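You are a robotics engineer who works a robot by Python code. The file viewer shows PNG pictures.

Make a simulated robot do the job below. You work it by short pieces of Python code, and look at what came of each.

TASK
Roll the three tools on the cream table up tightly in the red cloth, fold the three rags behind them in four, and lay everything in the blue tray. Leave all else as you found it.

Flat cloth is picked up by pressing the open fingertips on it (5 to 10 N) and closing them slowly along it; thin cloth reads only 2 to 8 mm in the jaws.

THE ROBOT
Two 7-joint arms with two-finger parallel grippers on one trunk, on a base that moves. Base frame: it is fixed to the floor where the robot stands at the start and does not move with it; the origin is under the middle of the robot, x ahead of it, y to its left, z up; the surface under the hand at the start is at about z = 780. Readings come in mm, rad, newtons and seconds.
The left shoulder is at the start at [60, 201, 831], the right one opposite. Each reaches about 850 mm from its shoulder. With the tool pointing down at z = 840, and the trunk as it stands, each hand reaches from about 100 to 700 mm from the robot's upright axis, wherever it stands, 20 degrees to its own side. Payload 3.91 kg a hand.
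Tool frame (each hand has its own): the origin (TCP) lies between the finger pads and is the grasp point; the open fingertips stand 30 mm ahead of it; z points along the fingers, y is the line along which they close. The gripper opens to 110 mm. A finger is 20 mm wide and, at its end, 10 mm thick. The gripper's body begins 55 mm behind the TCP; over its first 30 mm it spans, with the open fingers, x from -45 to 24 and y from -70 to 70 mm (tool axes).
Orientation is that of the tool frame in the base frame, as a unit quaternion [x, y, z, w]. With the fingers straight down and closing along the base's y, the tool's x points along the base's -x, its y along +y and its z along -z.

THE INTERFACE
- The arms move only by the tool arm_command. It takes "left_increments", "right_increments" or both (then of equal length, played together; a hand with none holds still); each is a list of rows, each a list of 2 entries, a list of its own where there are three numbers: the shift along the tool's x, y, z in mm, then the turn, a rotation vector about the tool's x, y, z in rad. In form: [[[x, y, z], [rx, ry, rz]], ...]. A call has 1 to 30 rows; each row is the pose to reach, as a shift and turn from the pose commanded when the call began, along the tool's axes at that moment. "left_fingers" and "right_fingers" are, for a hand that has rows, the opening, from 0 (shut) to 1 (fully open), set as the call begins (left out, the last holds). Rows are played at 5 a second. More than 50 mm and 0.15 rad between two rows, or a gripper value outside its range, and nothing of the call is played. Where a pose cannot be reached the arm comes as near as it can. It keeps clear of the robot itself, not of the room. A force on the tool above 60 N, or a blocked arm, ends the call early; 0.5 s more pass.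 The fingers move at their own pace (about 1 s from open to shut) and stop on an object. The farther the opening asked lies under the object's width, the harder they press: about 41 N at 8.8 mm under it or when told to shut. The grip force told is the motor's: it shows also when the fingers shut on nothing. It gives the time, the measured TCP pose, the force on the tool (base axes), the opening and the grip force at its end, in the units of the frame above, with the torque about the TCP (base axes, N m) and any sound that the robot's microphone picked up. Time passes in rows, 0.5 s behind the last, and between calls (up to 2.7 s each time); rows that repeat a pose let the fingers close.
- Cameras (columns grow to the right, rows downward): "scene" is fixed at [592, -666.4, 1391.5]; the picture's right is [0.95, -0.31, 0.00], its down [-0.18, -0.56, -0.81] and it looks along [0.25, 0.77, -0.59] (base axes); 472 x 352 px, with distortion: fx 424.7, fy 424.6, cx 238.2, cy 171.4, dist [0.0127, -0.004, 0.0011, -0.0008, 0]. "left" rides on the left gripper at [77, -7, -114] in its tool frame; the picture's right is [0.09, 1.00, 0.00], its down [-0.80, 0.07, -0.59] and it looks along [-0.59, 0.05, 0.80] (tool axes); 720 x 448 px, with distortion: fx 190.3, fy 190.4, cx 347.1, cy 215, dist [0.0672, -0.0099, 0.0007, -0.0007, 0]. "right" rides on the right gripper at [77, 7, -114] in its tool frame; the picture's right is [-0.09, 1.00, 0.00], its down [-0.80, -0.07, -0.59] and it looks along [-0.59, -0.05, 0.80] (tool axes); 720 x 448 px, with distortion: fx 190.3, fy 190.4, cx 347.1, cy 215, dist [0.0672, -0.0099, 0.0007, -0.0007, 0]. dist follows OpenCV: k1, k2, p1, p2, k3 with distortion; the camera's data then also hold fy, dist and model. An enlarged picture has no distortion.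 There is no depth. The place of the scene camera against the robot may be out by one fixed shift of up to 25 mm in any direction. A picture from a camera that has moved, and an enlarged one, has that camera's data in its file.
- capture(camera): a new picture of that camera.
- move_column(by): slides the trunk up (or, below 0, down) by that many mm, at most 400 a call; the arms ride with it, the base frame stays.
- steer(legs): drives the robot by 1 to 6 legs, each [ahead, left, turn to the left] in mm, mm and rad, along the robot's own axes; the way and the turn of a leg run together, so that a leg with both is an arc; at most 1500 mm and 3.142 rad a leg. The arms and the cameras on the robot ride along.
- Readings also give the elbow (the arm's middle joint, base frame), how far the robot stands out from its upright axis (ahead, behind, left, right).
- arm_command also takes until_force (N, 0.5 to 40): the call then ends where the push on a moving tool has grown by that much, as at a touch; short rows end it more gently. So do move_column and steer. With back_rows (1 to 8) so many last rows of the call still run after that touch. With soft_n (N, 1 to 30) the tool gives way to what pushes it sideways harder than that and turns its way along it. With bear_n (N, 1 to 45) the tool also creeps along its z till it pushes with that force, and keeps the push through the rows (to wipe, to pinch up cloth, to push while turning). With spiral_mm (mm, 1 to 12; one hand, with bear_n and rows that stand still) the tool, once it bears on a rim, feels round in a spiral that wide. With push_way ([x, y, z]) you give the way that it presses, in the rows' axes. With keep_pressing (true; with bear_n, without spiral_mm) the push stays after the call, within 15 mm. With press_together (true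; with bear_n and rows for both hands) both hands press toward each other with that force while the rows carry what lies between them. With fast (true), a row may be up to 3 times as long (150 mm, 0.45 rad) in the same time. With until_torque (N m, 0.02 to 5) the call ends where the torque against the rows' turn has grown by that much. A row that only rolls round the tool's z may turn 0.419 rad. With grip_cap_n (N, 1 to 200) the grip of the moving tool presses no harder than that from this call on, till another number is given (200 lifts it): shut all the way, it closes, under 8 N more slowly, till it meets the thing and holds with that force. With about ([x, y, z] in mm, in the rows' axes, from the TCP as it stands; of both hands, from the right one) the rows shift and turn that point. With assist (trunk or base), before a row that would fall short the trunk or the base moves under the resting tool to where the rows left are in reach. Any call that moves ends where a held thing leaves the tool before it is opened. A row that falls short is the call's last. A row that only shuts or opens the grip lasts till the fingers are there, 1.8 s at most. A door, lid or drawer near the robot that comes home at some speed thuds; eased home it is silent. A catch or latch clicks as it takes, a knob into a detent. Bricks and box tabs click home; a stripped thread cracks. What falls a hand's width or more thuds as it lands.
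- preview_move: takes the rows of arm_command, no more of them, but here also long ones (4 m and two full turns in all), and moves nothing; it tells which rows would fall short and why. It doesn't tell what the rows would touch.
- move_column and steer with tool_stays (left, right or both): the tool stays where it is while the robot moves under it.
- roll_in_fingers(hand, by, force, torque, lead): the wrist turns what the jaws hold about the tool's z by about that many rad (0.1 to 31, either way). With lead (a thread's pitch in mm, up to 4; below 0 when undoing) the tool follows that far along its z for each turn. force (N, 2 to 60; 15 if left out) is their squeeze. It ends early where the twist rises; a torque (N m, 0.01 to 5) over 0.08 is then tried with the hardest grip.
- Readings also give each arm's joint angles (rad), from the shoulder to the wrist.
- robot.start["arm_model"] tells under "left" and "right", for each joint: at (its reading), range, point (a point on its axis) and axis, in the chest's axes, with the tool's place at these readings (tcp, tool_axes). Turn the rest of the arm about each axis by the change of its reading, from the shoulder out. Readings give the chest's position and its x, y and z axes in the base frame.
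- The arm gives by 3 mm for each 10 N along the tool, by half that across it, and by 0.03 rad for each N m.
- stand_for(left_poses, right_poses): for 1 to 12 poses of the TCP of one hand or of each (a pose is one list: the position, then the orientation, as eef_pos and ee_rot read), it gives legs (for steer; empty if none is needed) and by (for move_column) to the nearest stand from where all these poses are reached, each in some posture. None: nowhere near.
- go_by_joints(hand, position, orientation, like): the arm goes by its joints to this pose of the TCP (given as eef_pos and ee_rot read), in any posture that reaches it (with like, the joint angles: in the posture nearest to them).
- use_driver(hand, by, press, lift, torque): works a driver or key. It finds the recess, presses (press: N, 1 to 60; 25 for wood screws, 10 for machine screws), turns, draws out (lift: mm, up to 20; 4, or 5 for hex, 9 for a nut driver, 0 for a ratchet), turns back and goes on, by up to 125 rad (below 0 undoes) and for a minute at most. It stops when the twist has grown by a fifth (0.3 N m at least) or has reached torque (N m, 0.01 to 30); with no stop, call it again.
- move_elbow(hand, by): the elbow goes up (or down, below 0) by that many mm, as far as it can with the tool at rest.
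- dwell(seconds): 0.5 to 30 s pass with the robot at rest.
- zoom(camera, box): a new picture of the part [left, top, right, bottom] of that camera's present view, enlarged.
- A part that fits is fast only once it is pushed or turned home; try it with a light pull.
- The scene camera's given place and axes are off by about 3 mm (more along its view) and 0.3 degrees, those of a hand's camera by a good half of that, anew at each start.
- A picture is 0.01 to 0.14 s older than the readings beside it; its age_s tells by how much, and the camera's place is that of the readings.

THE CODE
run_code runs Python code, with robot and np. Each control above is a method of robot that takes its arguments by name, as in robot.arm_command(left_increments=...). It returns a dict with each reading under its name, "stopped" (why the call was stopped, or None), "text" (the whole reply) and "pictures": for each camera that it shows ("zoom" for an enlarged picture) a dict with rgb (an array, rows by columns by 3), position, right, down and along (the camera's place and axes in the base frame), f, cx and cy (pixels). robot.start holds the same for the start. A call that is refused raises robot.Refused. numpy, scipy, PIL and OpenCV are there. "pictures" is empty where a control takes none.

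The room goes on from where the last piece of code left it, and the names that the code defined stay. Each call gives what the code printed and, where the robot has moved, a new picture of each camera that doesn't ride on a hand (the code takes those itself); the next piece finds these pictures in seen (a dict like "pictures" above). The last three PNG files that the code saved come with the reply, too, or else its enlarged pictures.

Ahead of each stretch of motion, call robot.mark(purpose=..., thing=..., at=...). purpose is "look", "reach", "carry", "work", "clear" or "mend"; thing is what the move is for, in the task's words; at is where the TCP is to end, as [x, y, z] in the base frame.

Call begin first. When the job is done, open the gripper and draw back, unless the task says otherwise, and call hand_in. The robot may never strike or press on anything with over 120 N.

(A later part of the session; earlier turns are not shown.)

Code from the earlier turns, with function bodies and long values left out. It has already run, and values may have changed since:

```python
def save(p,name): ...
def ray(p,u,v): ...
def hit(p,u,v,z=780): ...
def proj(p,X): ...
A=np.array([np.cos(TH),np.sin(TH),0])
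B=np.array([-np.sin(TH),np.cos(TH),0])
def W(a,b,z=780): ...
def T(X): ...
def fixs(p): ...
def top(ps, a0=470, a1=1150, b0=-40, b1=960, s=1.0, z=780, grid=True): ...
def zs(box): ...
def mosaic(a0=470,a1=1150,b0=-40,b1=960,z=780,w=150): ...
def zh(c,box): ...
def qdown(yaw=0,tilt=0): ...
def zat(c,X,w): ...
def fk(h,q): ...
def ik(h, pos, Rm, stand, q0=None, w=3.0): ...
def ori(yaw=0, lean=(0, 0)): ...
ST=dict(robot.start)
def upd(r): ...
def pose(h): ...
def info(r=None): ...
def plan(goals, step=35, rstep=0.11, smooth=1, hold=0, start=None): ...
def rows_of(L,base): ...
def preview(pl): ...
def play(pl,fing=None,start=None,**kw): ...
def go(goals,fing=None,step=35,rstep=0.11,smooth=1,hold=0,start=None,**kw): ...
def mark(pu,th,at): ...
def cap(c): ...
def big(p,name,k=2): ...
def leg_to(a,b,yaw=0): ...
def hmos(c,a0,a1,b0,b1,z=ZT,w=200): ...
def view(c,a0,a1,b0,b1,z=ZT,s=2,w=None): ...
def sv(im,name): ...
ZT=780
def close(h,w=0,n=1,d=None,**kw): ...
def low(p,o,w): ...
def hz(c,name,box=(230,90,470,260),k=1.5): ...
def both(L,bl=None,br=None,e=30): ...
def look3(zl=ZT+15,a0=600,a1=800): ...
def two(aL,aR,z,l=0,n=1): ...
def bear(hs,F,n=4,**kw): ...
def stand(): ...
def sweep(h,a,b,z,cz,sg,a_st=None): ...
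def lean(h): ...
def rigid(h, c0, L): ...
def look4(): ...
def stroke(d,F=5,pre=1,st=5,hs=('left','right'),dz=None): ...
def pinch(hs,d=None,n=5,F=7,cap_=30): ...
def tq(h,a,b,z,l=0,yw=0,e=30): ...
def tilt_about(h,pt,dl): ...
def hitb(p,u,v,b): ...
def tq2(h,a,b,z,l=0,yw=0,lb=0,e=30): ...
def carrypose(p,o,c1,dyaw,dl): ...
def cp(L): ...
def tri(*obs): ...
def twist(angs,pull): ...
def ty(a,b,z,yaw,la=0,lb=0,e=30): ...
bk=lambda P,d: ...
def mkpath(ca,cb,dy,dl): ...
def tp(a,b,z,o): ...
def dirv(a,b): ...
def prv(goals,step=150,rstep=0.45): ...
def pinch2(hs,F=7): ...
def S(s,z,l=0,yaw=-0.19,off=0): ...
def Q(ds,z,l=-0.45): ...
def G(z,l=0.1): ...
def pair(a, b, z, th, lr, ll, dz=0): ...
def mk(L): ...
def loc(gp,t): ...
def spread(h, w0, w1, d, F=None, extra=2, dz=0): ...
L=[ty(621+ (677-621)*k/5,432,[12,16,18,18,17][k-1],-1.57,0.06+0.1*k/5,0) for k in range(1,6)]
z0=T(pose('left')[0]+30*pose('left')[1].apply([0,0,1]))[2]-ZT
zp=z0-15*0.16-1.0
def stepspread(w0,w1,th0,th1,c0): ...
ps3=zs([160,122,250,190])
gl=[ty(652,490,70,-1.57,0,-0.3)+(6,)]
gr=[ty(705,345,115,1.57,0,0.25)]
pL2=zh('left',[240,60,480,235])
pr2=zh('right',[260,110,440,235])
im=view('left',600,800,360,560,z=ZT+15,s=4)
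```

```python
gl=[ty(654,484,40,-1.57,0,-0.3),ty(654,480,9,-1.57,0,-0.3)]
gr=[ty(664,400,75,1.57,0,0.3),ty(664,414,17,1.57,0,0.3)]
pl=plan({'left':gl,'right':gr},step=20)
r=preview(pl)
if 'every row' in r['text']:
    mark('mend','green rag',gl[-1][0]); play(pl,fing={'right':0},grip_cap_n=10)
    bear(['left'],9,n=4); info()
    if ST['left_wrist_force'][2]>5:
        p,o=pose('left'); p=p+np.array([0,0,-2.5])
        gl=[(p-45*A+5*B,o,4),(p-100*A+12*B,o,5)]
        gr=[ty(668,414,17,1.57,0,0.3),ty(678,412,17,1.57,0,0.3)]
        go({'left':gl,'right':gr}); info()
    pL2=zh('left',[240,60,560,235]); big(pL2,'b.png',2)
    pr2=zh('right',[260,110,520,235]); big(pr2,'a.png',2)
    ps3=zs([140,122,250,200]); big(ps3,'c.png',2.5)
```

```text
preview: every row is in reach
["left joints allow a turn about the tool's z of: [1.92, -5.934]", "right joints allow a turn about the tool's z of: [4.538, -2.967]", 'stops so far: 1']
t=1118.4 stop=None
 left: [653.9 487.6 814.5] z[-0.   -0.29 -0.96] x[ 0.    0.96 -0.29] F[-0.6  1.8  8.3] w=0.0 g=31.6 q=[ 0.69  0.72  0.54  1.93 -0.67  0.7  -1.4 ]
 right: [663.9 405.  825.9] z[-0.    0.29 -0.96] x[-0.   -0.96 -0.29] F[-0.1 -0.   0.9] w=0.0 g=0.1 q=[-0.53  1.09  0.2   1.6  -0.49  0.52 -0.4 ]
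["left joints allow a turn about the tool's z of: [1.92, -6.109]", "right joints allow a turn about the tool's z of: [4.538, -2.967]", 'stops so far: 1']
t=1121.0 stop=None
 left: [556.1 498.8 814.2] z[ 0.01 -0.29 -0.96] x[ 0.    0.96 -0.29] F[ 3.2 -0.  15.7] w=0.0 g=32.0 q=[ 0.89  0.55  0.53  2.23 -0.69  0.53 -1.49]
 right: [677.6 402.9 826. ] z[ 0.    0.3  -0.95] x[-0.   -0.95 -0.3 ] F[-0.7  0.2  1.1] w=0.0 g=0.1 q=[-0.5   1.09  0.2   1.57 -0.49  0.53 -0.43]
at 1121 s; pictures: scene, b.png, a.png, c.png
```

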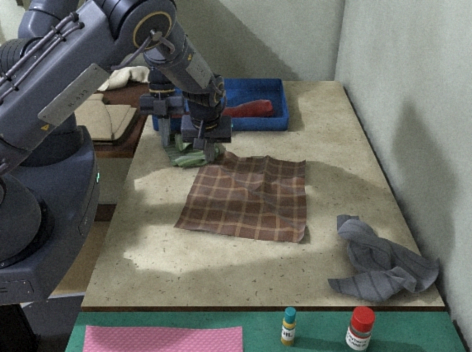

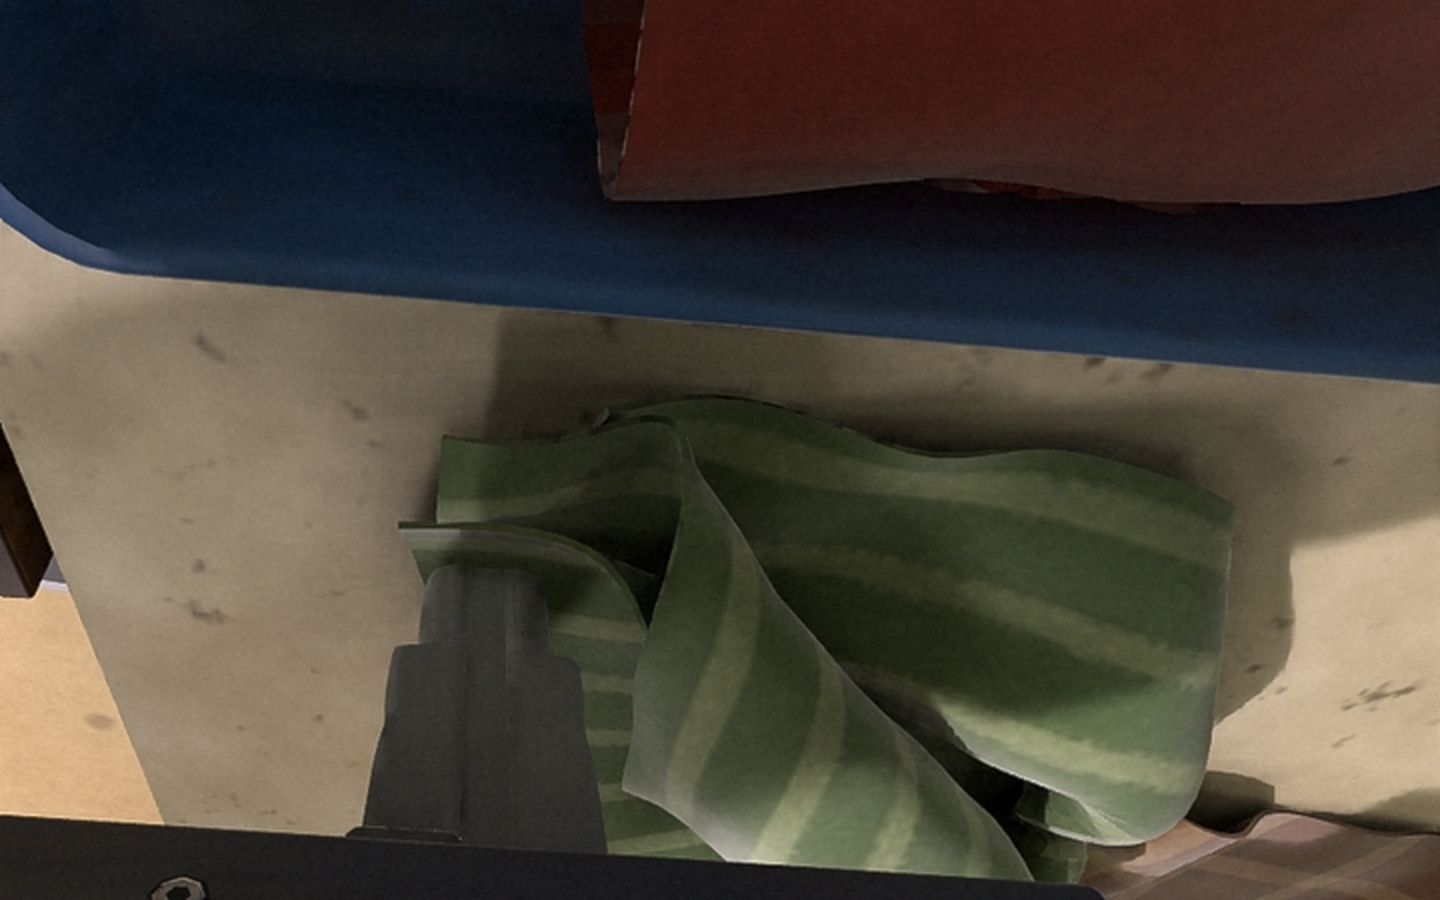

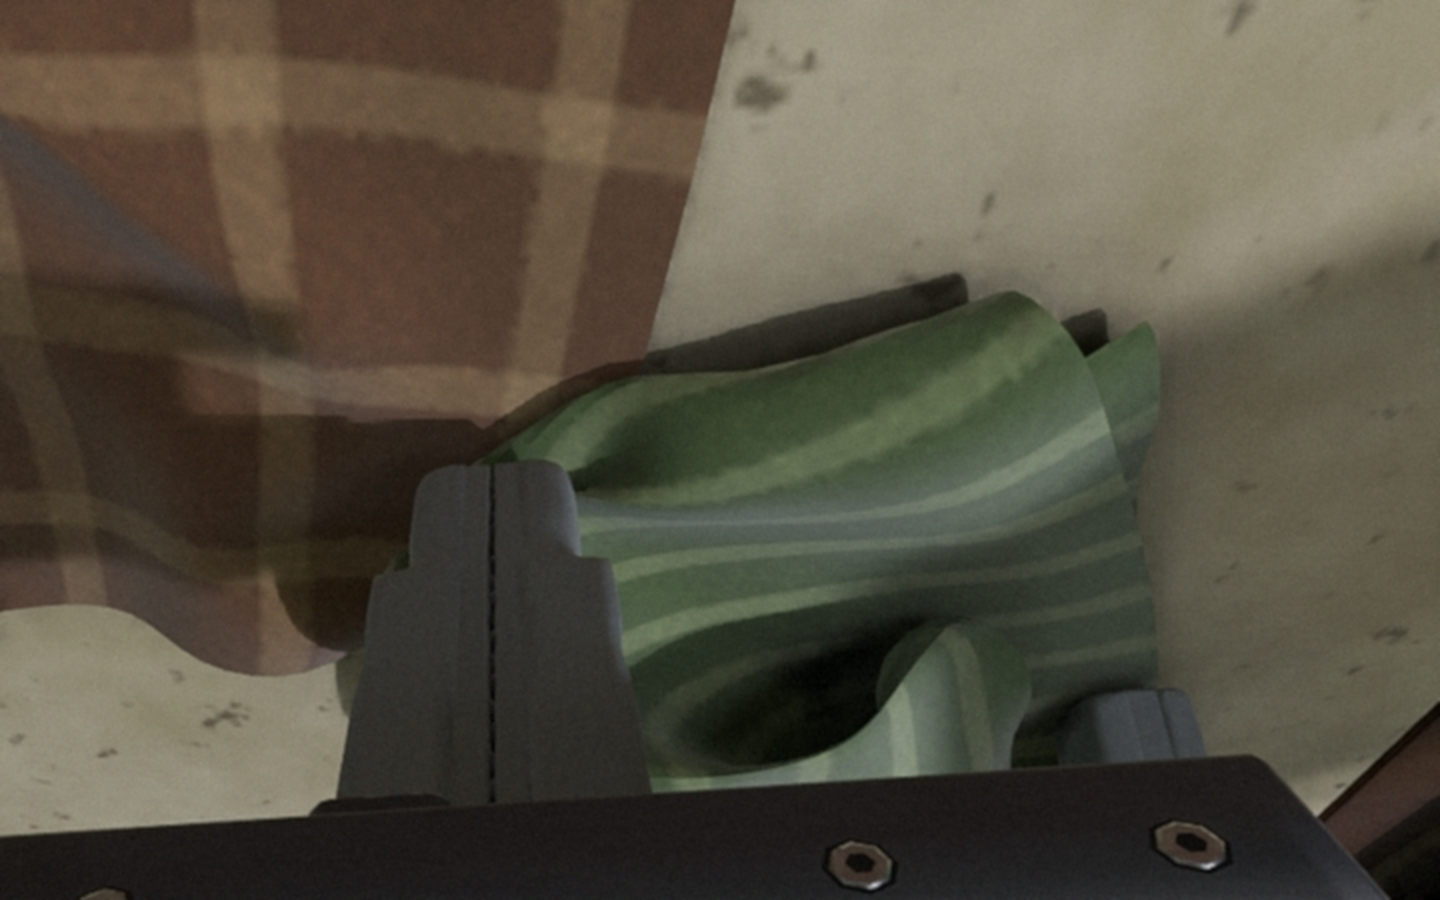

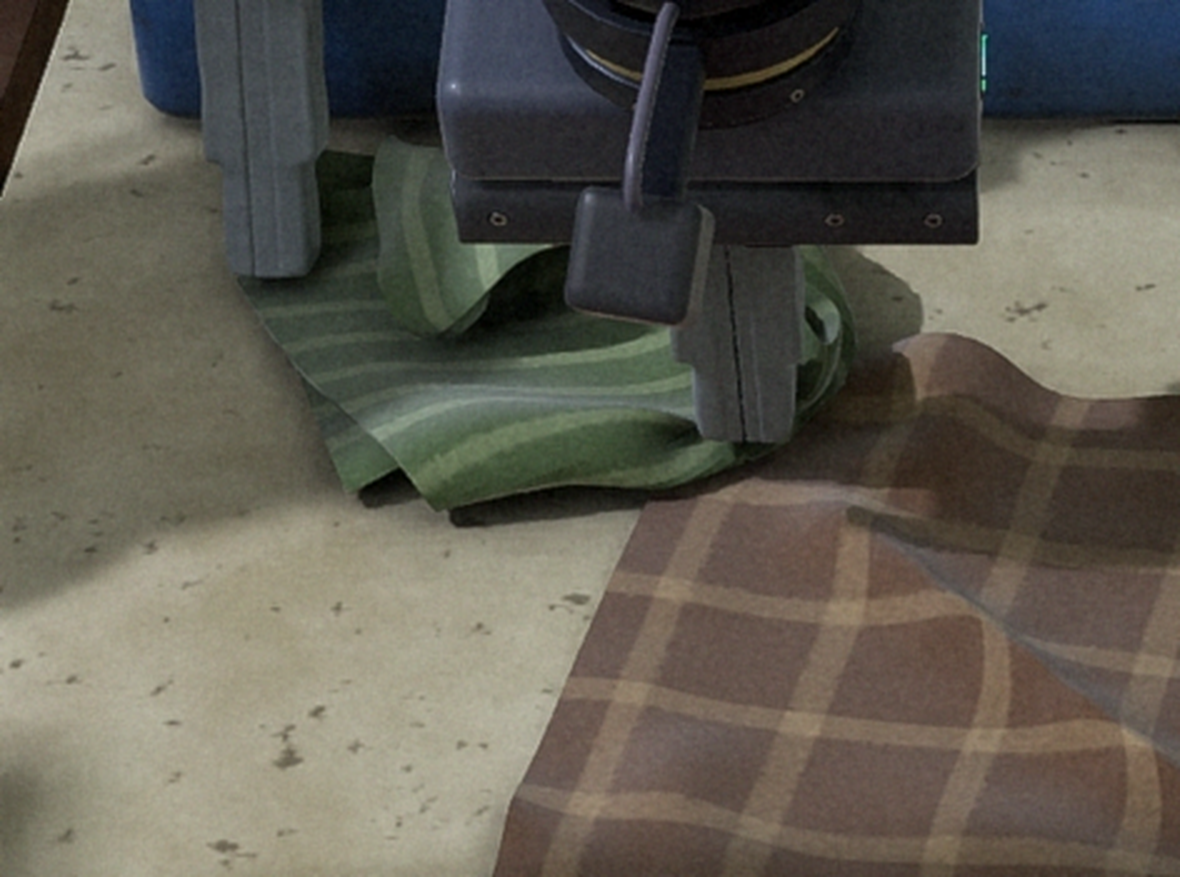

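```python
mark('mend','green rag',ty(590,500,95,-1.2,0,-0.2)[0])
go({'right':[ty(678,413,9,1.57,0,0.3)+(2,)]},smooth=0)
bear(['right'],8,n=3,keep_pressing=True); info()
go({'left':[ty(552,492,45,-1.57,0,-0.3),ty(580,505,100,-1.3,0,-0.2)]},step=25,fing={'left':36}); info()
pL2=zh('left',[250,60,500,235]); big(pL2,'b.png',2)
ps3=zs([150,115,230,180]); big(ps3,'c.png',2.5)
im=view('left',520,720,370,570,z=ZT+15,s=4); sv(im,'a.png')
```

```text
["right joints allow a turn about the tool's z of: [4.538, -2.967]", 'stops so far: 1']
t=1122.7 stop=None
 left: [556.  498.9 814.2] z[ 0.01 -0.29 -0.96] x[ 0.    0.96 -0.29] F[ 2.8  0.2 15.1] w=0.0 g=31.5 q=[ 0.89  0.55  0.53  2.23 -0.69  0.53 -1.49]
 right: [677.9 405.  814.8] z[ 0.    0.29 -0.96] x[-0.   -0.96 -0.29] F[-0.7  0.3  2.2] w=0.0 g=0.0 q=[-0.51  1.12  0.19  1.55 -0.5   0.52 -0.43]
["left joints allow a turn about the tool's z of: [2.269, -5.76]", 'stops so far: 1']
t=1124.6 stop=None
 left: [578.9 511.1 904.2] z[-0.01 -0.2  -0.98] x[-0.27  0.94 -0.19] F[0.1 0.  0.7] w=35.9 g=0.1 q=[ 0.82  0.3   0.63  2.14 -0.47  0.81 -1.29]
 right: [678.8 406.2 814.1] z[-0.    0.29 -0.96] x[ 0.01 -0.96 -0.29] F[-1.  -0.6  8.1] w=0.0 g=0.4 q=[-0.5   1.13  0.2   1.54 -0.5   0.53 -0.44]
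at 1125 s; pictures: scene, b.png, c.png, a.png
```

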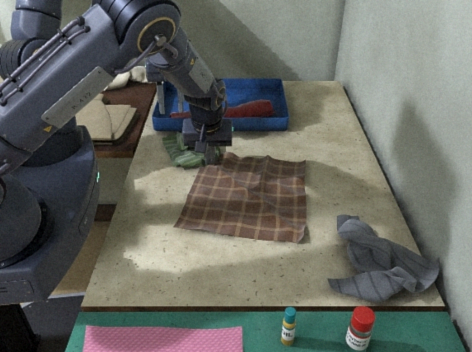

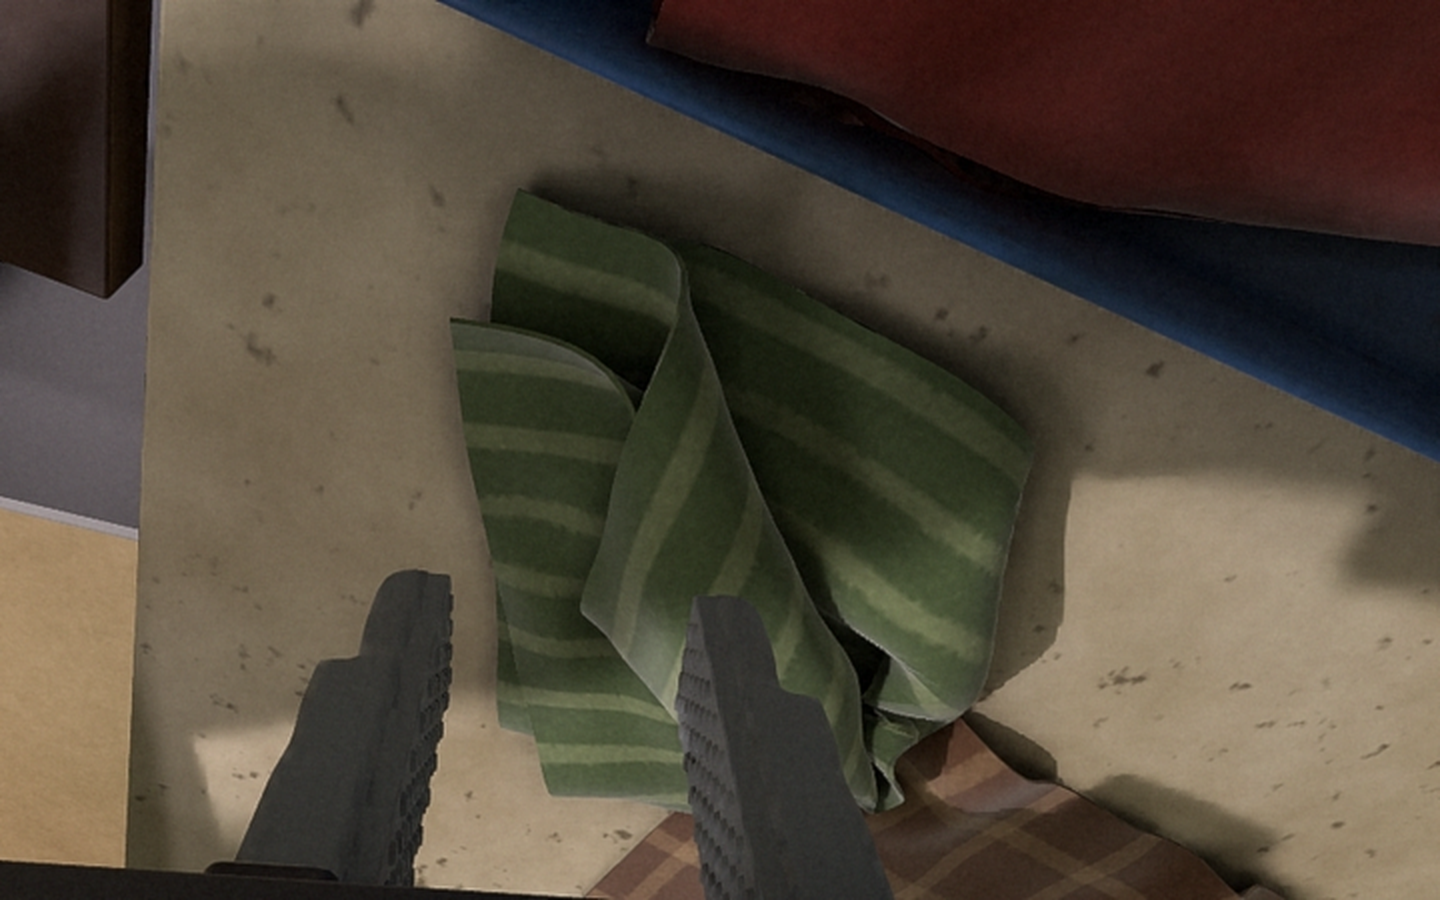

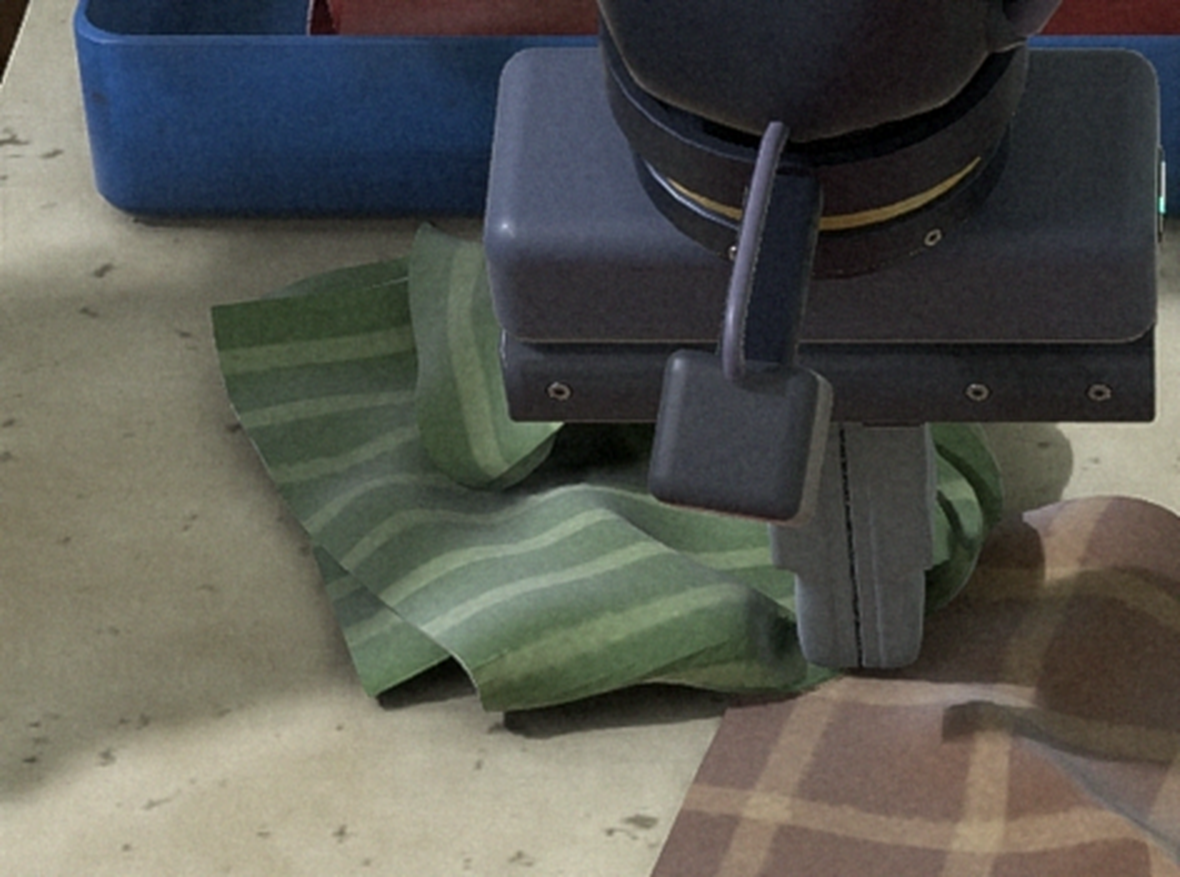

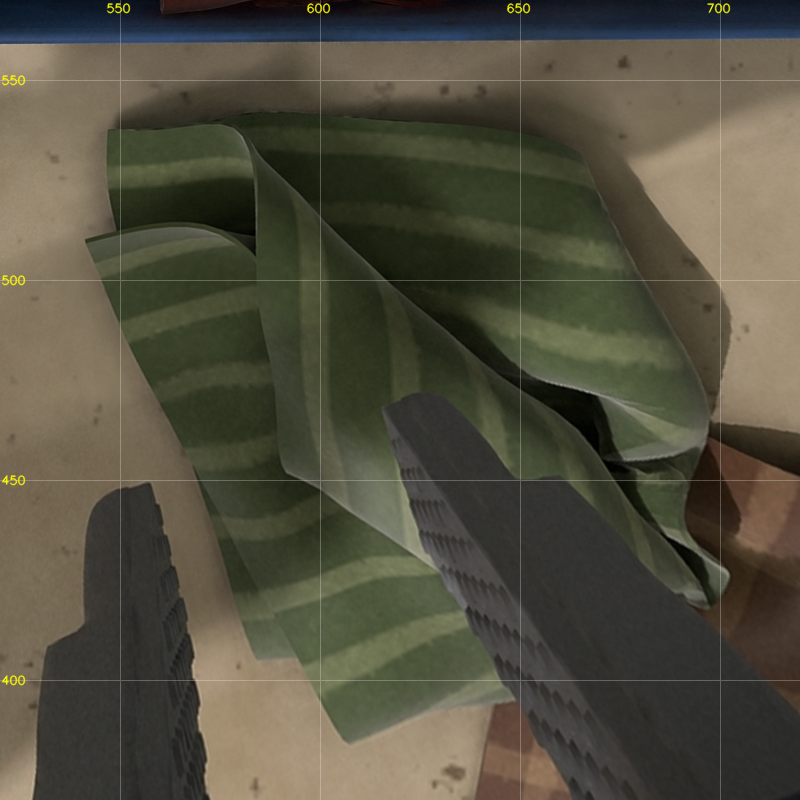

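```python
for q in[(430,462),(490,487),(470,485),(418,420)]:
    print(q,tri((pL2,582/2,610/2),(ps3,q[0]/2.5,q[1]/2.5)))
print(tri((pL2,685/2,290/2),(ps3,425/2.5,224/2.5)))
g=ty(600,465,15,-1.45,0,-0.25)
pl=plan({'left':[bk(g,45)]},step=22)
r=preview(pl)
if 'every row' in r['text']:
    mark('mend','green rag',g[0]); play(pl,fing={'left':40}); info()
    pL3=zh('left',[270,100,450,230]); big(pL3,'b.png',2)
    ps4=zs([158,125,208,165]); big(ps4,'c.png',2.5)
```

```text
(430, 462) (array([593.6, 454.1,  16.4]), array([2.4, 2.4]))
(490, 487) (array([599.7, 451.4,  11.6]), array([7.7, 7.7]))
(470, 485) (array([597.8, 451.6,  12.2]), array([5.8, 5.8]))
(418, 420) (array([591.9, 458.8,  22.9]), array([1.9, 1.9]))
(array([584.2, 535.1,  20.6]), array([2., 2.]))
preview: every row is in reach
["left joints allow a turn about the tool's z of: [2.269, -5.76]", 'stops so far: 1']
t=1125.9 stop=None
 left: [599.8 483.5 867.9] z[-0.   -0.25 -0.97] x[-0.12  0.96 -0.24] F[-0.1  0.5  0.8] w=39.9 g=0.0 q=[ 0.74  0.47  0.61  2.13 -0.58  0.72 -1.3 ]
 right: [678.8 406.2 814.1] z[-0.    0.29 -0.96] x[ 0.01 -0.96 -0.29] F[-1.2 -0.4  8.4] w=0.0 g=0.5 q=[-0.5   1.13  0.2   1.54 -0.5   0.53 -0.44]
at 1126 s; pictures: scene, b.png, c.png
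```

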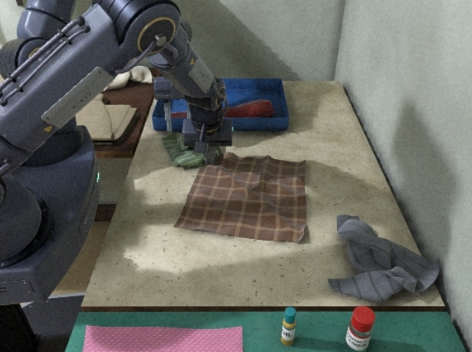

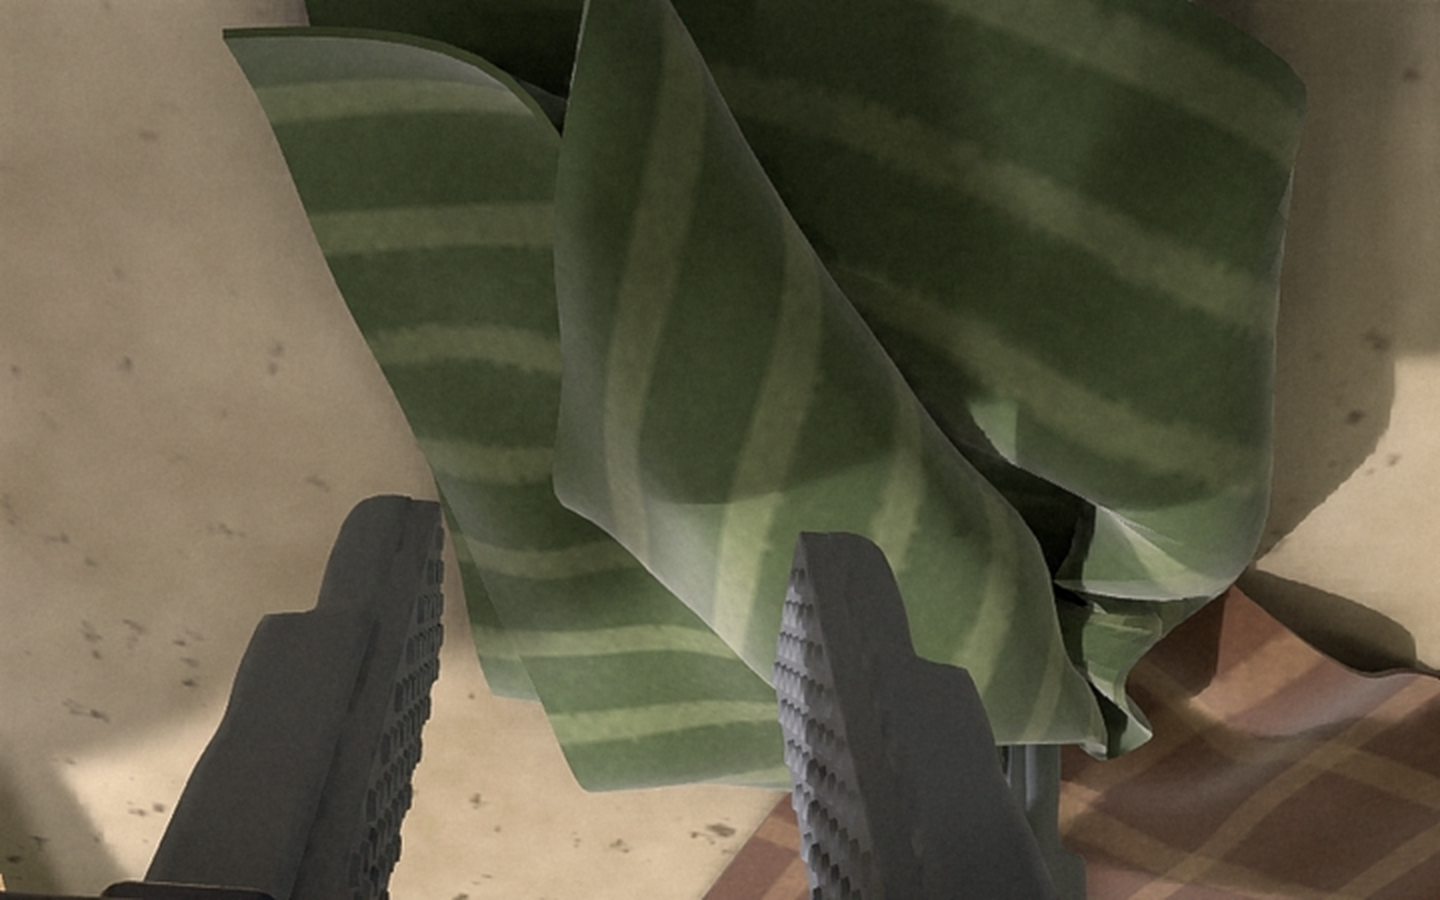

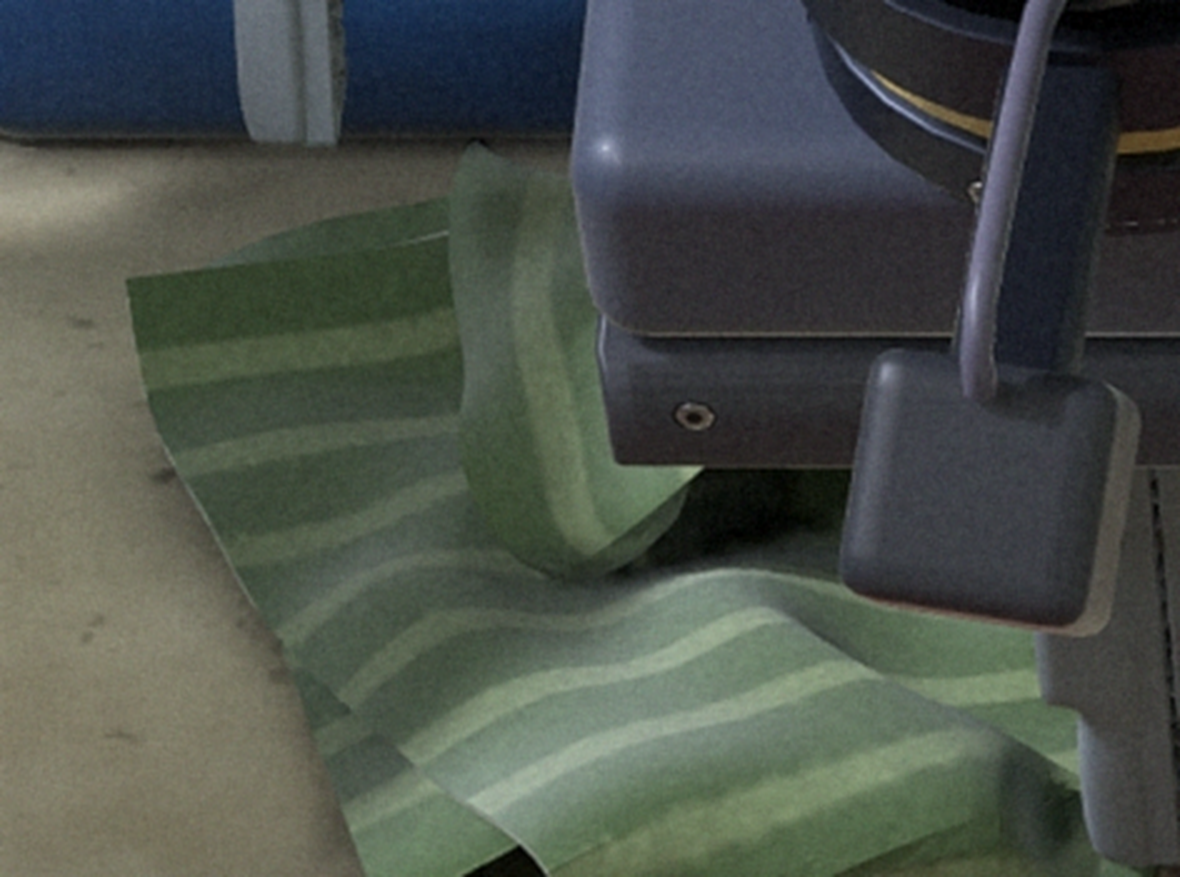

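```python
g=ty(600,463,14,-1.45,0,-0.25)
mark('mend','green rag',ty(668,528,18,-1.45,0,-0.25)[0])
go({'left':[g+(3,)]})
close('left',0,n=5,grip_cap_n=25); info()
if ST['left_grip_width']>1.5:
    go({'left':[ty(603,470,45,-1.45,0,-0.3),ty(622,495,68,-1.45,-0.1,-0.35)]},step=15); info()
pL3=zh('left',[230,60,490,230]); big(pL3,'b.png',2)
ps4=zs([150,115,230,180]); big(ps4,'c.png',2.5)
```

```text
["left joints allow a turn about the tool's z of: [2.269, -5.76]", 'stops so far: 1']
t=1130.0 stop=None
 left: [599.5 470.2 822.9] z[-0.   -0.25 -0.97] x[-0.12  0.96 -0.25] F[0.7 0.5 1.4] w=5.9 g=25.8 q=[ 0.66  0.6   0.49  2.14 -0.72  0.59 -1.18]
 right: [678.7 406.2 814.1] z[-0.    0.29 -0.96] x[ 0.01 -0.96 -0.29] F[-1.  -0.6  7.9] w=0.0 g=0.0 q=[-0.5   1.13  0.2   1.54 -0.5   0.53 -0.44]
["left joints allow a turn about the tool's z of: [2.094, -5.76]", 'stops so far: 1']
t=1131.9 stop=None
 left: [625.  505.1 876.6] z[-0.09 -0.34 -0.94] x[-0.14  0.94 -0.33] F[ 0.4  0.  -0.1] w=5.9 g=25.2 q=[ 0.82  0.57  0.68  1.92 -0.48  0.95 -1.42]
 right: [678.7 406.4 814.1] z[-0.    0.29 -0.96] x[ 0.01 -0.96 -0.29] F[-1.  -0.5  7.9] w=0.0 g=0.5 q=[-0.5   1.13  0.2   1.54 -0.5   0.53 -0.44]
at 1132 s; pictures: scene, b.png, c.png
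```

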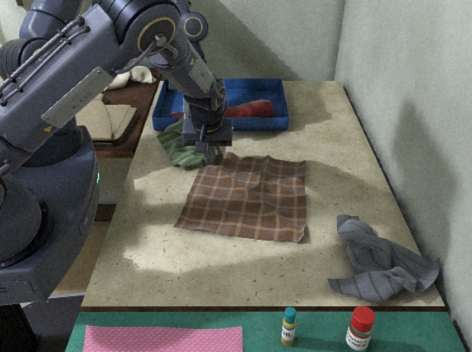

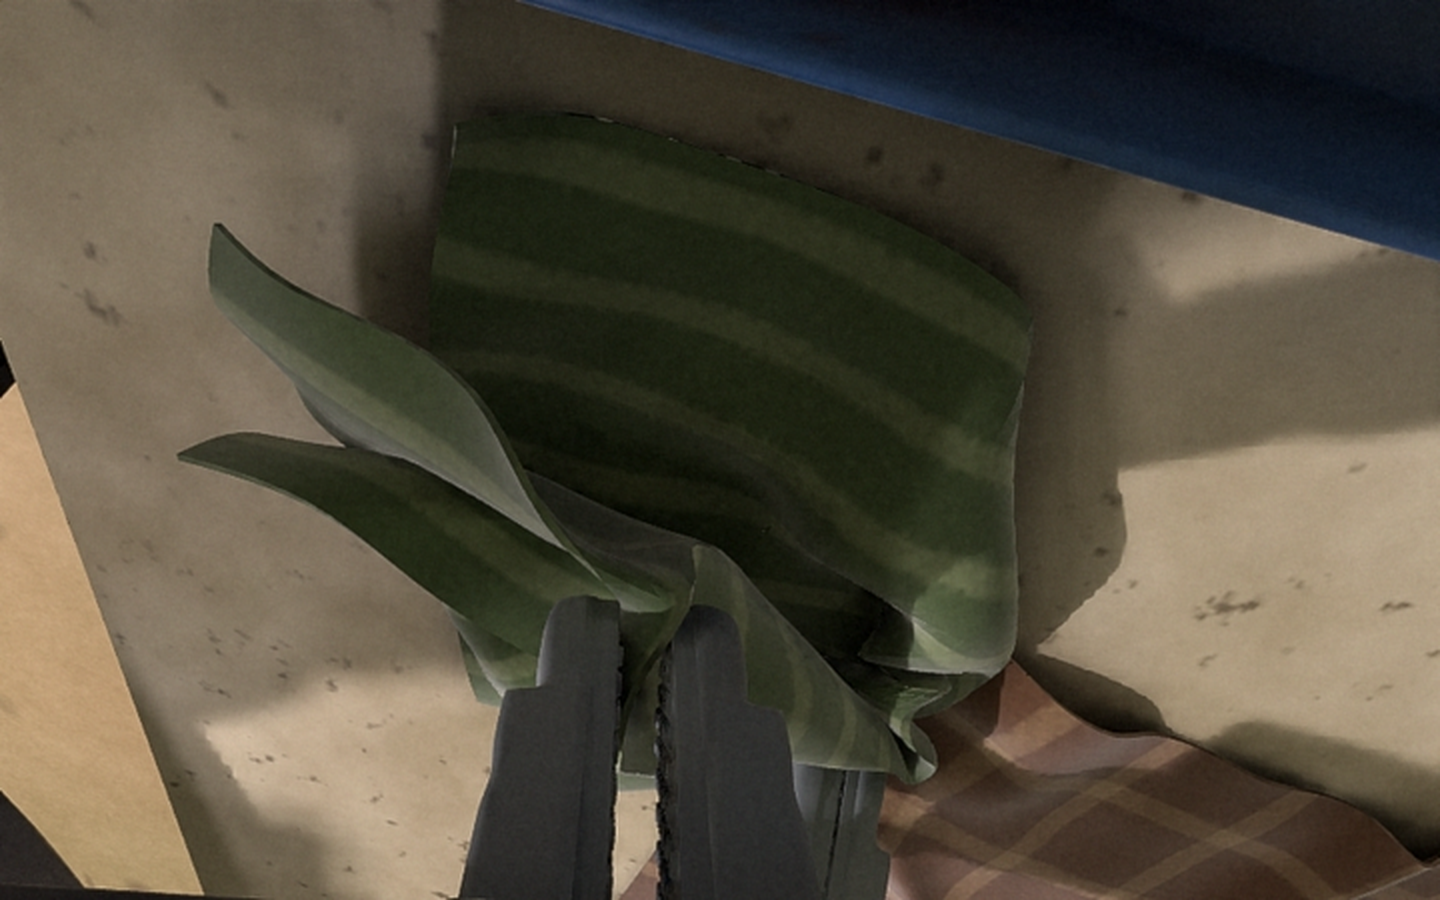

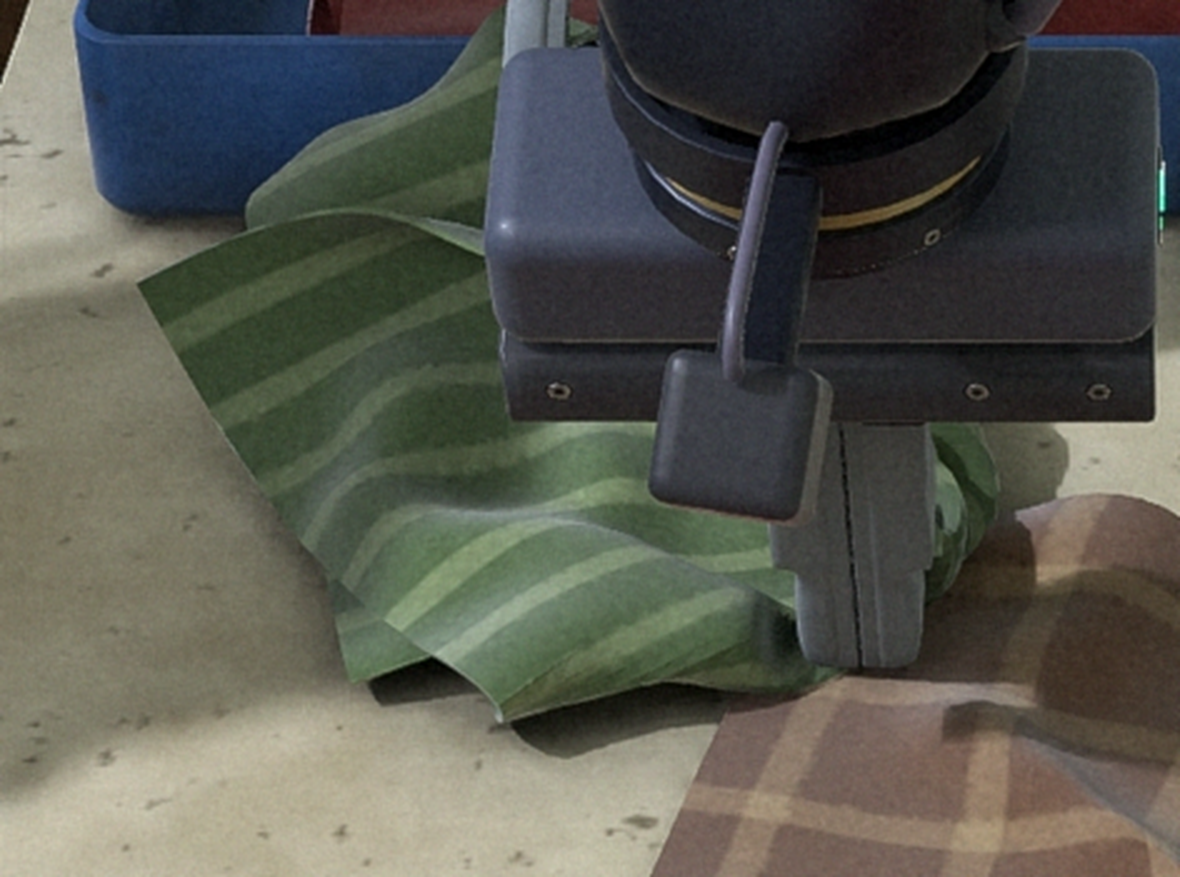

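```python
gl=[ty(648,515,58,-1.45,-0.3,-0.3),ty(668,528,36,-1.45,-0.45,-0.25),ty(672,530,22,-1.45,-0.45,-0.2)]
pl=plan({'left':gl},step=15)
r=preview(pl)
if 'every row' in r['text']:
    mark('mend','green rag',gl[-1][0]); play(pl); info()
    close('left',26,n=2)
    go({'left':[ty(684,534,42,-1.45,-0.45,-0.2),ty(660,520,115,-1.5,-0.1,-0.2)]},step=22); info()
pL3=zh('left',[230,60,490,230]); big(pL3,'b.png',2)
ps4=zs([150,115,230,180]); big(ps4,'c.png',2.5)
im=view('left',520,720,370,570,z=ZT+12,s=4); sv(im,'a.png')
```

```text
preview: every row is in reach
["left joints allow a turn about the tool's z of: [1.92, -5.236]", 'stops so far: 1']
t=1134.3 stop=None
 left: [684.5 536.1 827.6] z[-0.44 -0.19 -0.88] x[-0.15  0.98 -0.14] F[-0.  -0.2  1. ] w=5.9 g=25.1 q=[ 0.52  0.94  0.48  1.42 -0.62  1.4  -1.34]
 right: [679.  406.6 813.9] z[-0.    0.29 -0.96] x[ 0.01 -0.96 -0.29] F[-0.9 -0.4  8. ] w=0.0 g=0.3 q=[-0.5   1.13  0.2   1.54 -0.5   0.53 -0.44]
["left joints allow a turn about the tool's z of: [2.094, -5.585]", 'stops so far: 1']
t=1137.5 stop=None
 left: [663.  525.4 924.3] z[-0.09 -0.19 -0.98] x[-0.08  0.98 -0.19] F[0.  0.5 0.6] w=25.8 g=0.0 q=[ 0.66  0.52  0.64  1.77 -0.53  1.12 -1.4 ]
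 right: [679.1 406.7 813.9] z[-0.    0.29 -0.96] x[ 0.01 -0.96 -0.29] F[-0.6 -0.7  7.7] w=0.0 g=0.4 q=[-0.5   1.13  0.2   1.54 -0.5   0.53 -0.44]
at 1137 s; pictures: scene, b.png, c.png, a.png
```

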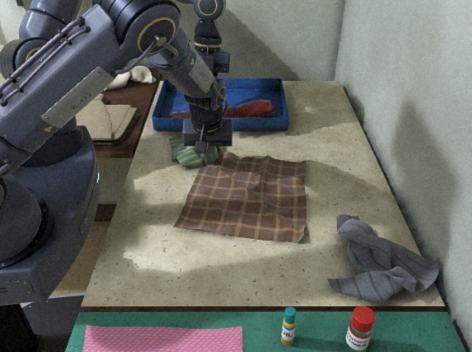

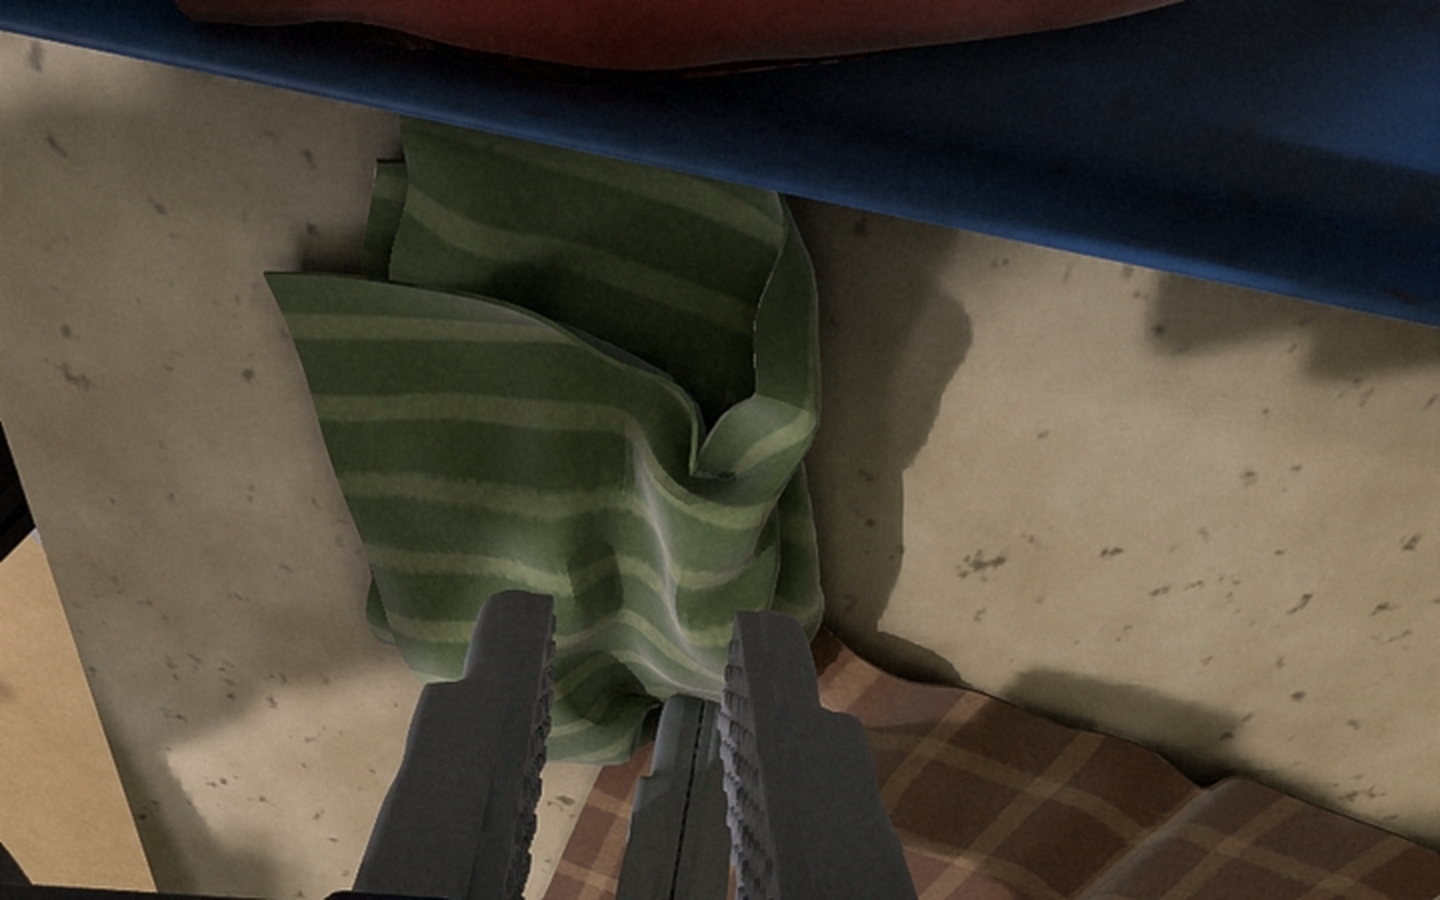

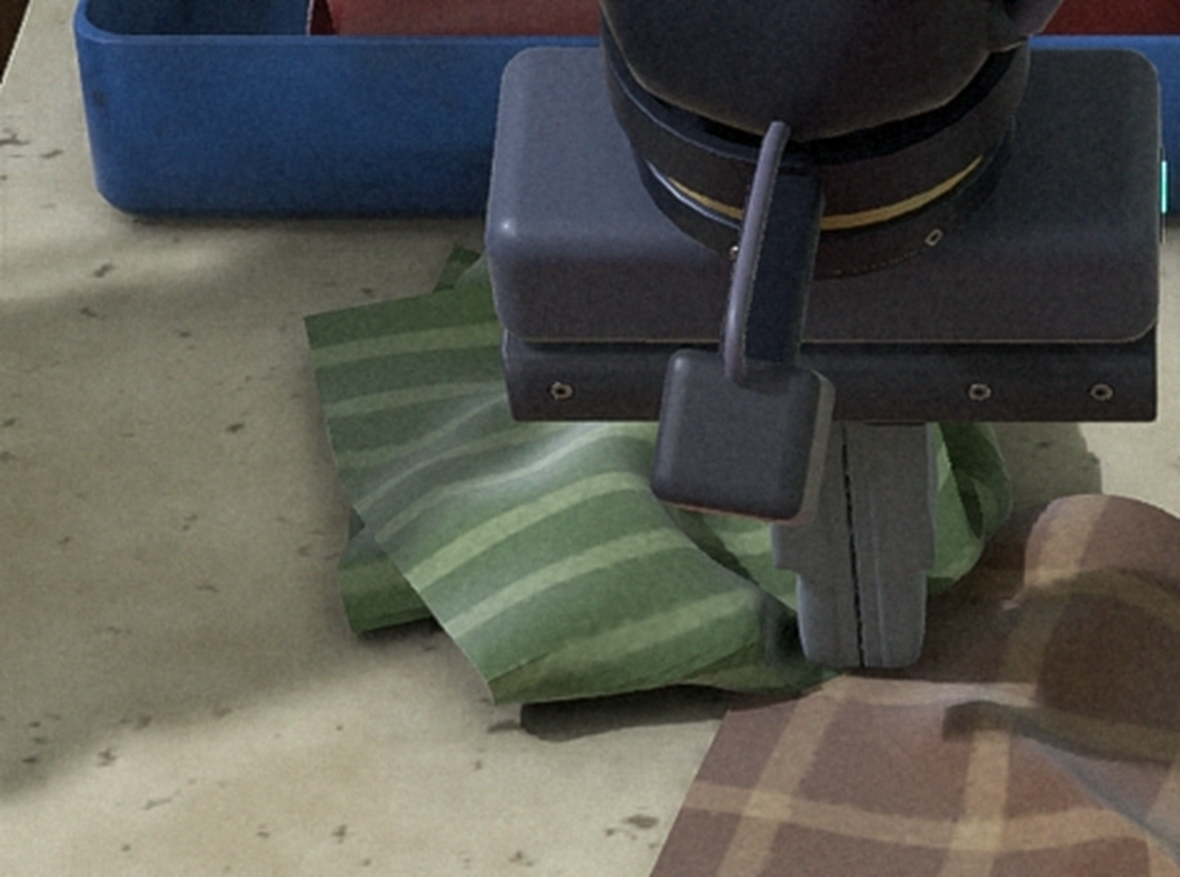

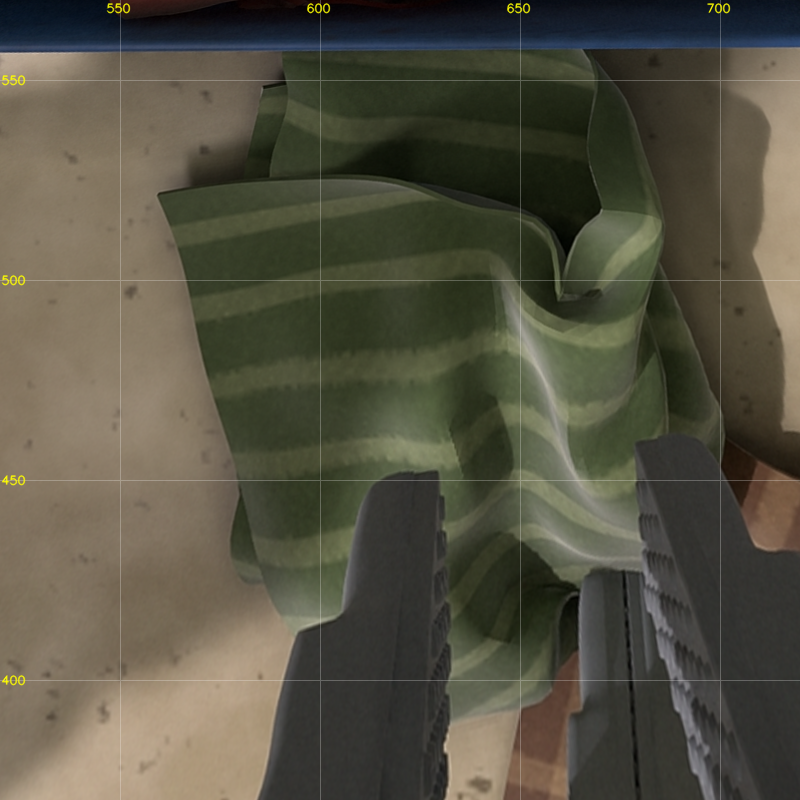

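```python
mark('clear','green rag',ty(760,300,110,1.57,0,0.3)[0])
go({'right':[ty(682,405,45,1.57,0,0.3),ty(735,330,110,1.57,0,0.3)]},step=28); info()
ps4=zs([150,115,240,185]); big(ps4,'c.png',2.5)
pr2=zh('right',[300,100,520,235]); big(pr2,'b.png',2)
im=view('left',520,740,360,580,z=ZT+12,s=4); sv(im,'a.png')
```

```text
["right joints allow a turn about the tool's z of: [4.712, -2.793]", 'stops so far: 1']
t=1139.5 stop=None
 left: [663.3 525.3 924.2] z[-0.09 -0.19 -0.98] x[-0.08  0.98 -0.19] F[0.  0.5 0.6] w=25.8 g=0.1 q=[ 0.66  0.52  0.64  1.77 -0.53  1.12 -1.4 ]
 right: [734.  321.5 915.7] z[ 0.    0.29 -0.96] x[-0.   -0.96 -0.29] F[-0.1  0.2  1. ] w=0.0 g=0.1 q=[-0.29  0.85  0.3   1.58 -0.42  0.78 -0.65]
at 1140 s; pictures: scene, c.png, b.png, a.png
```

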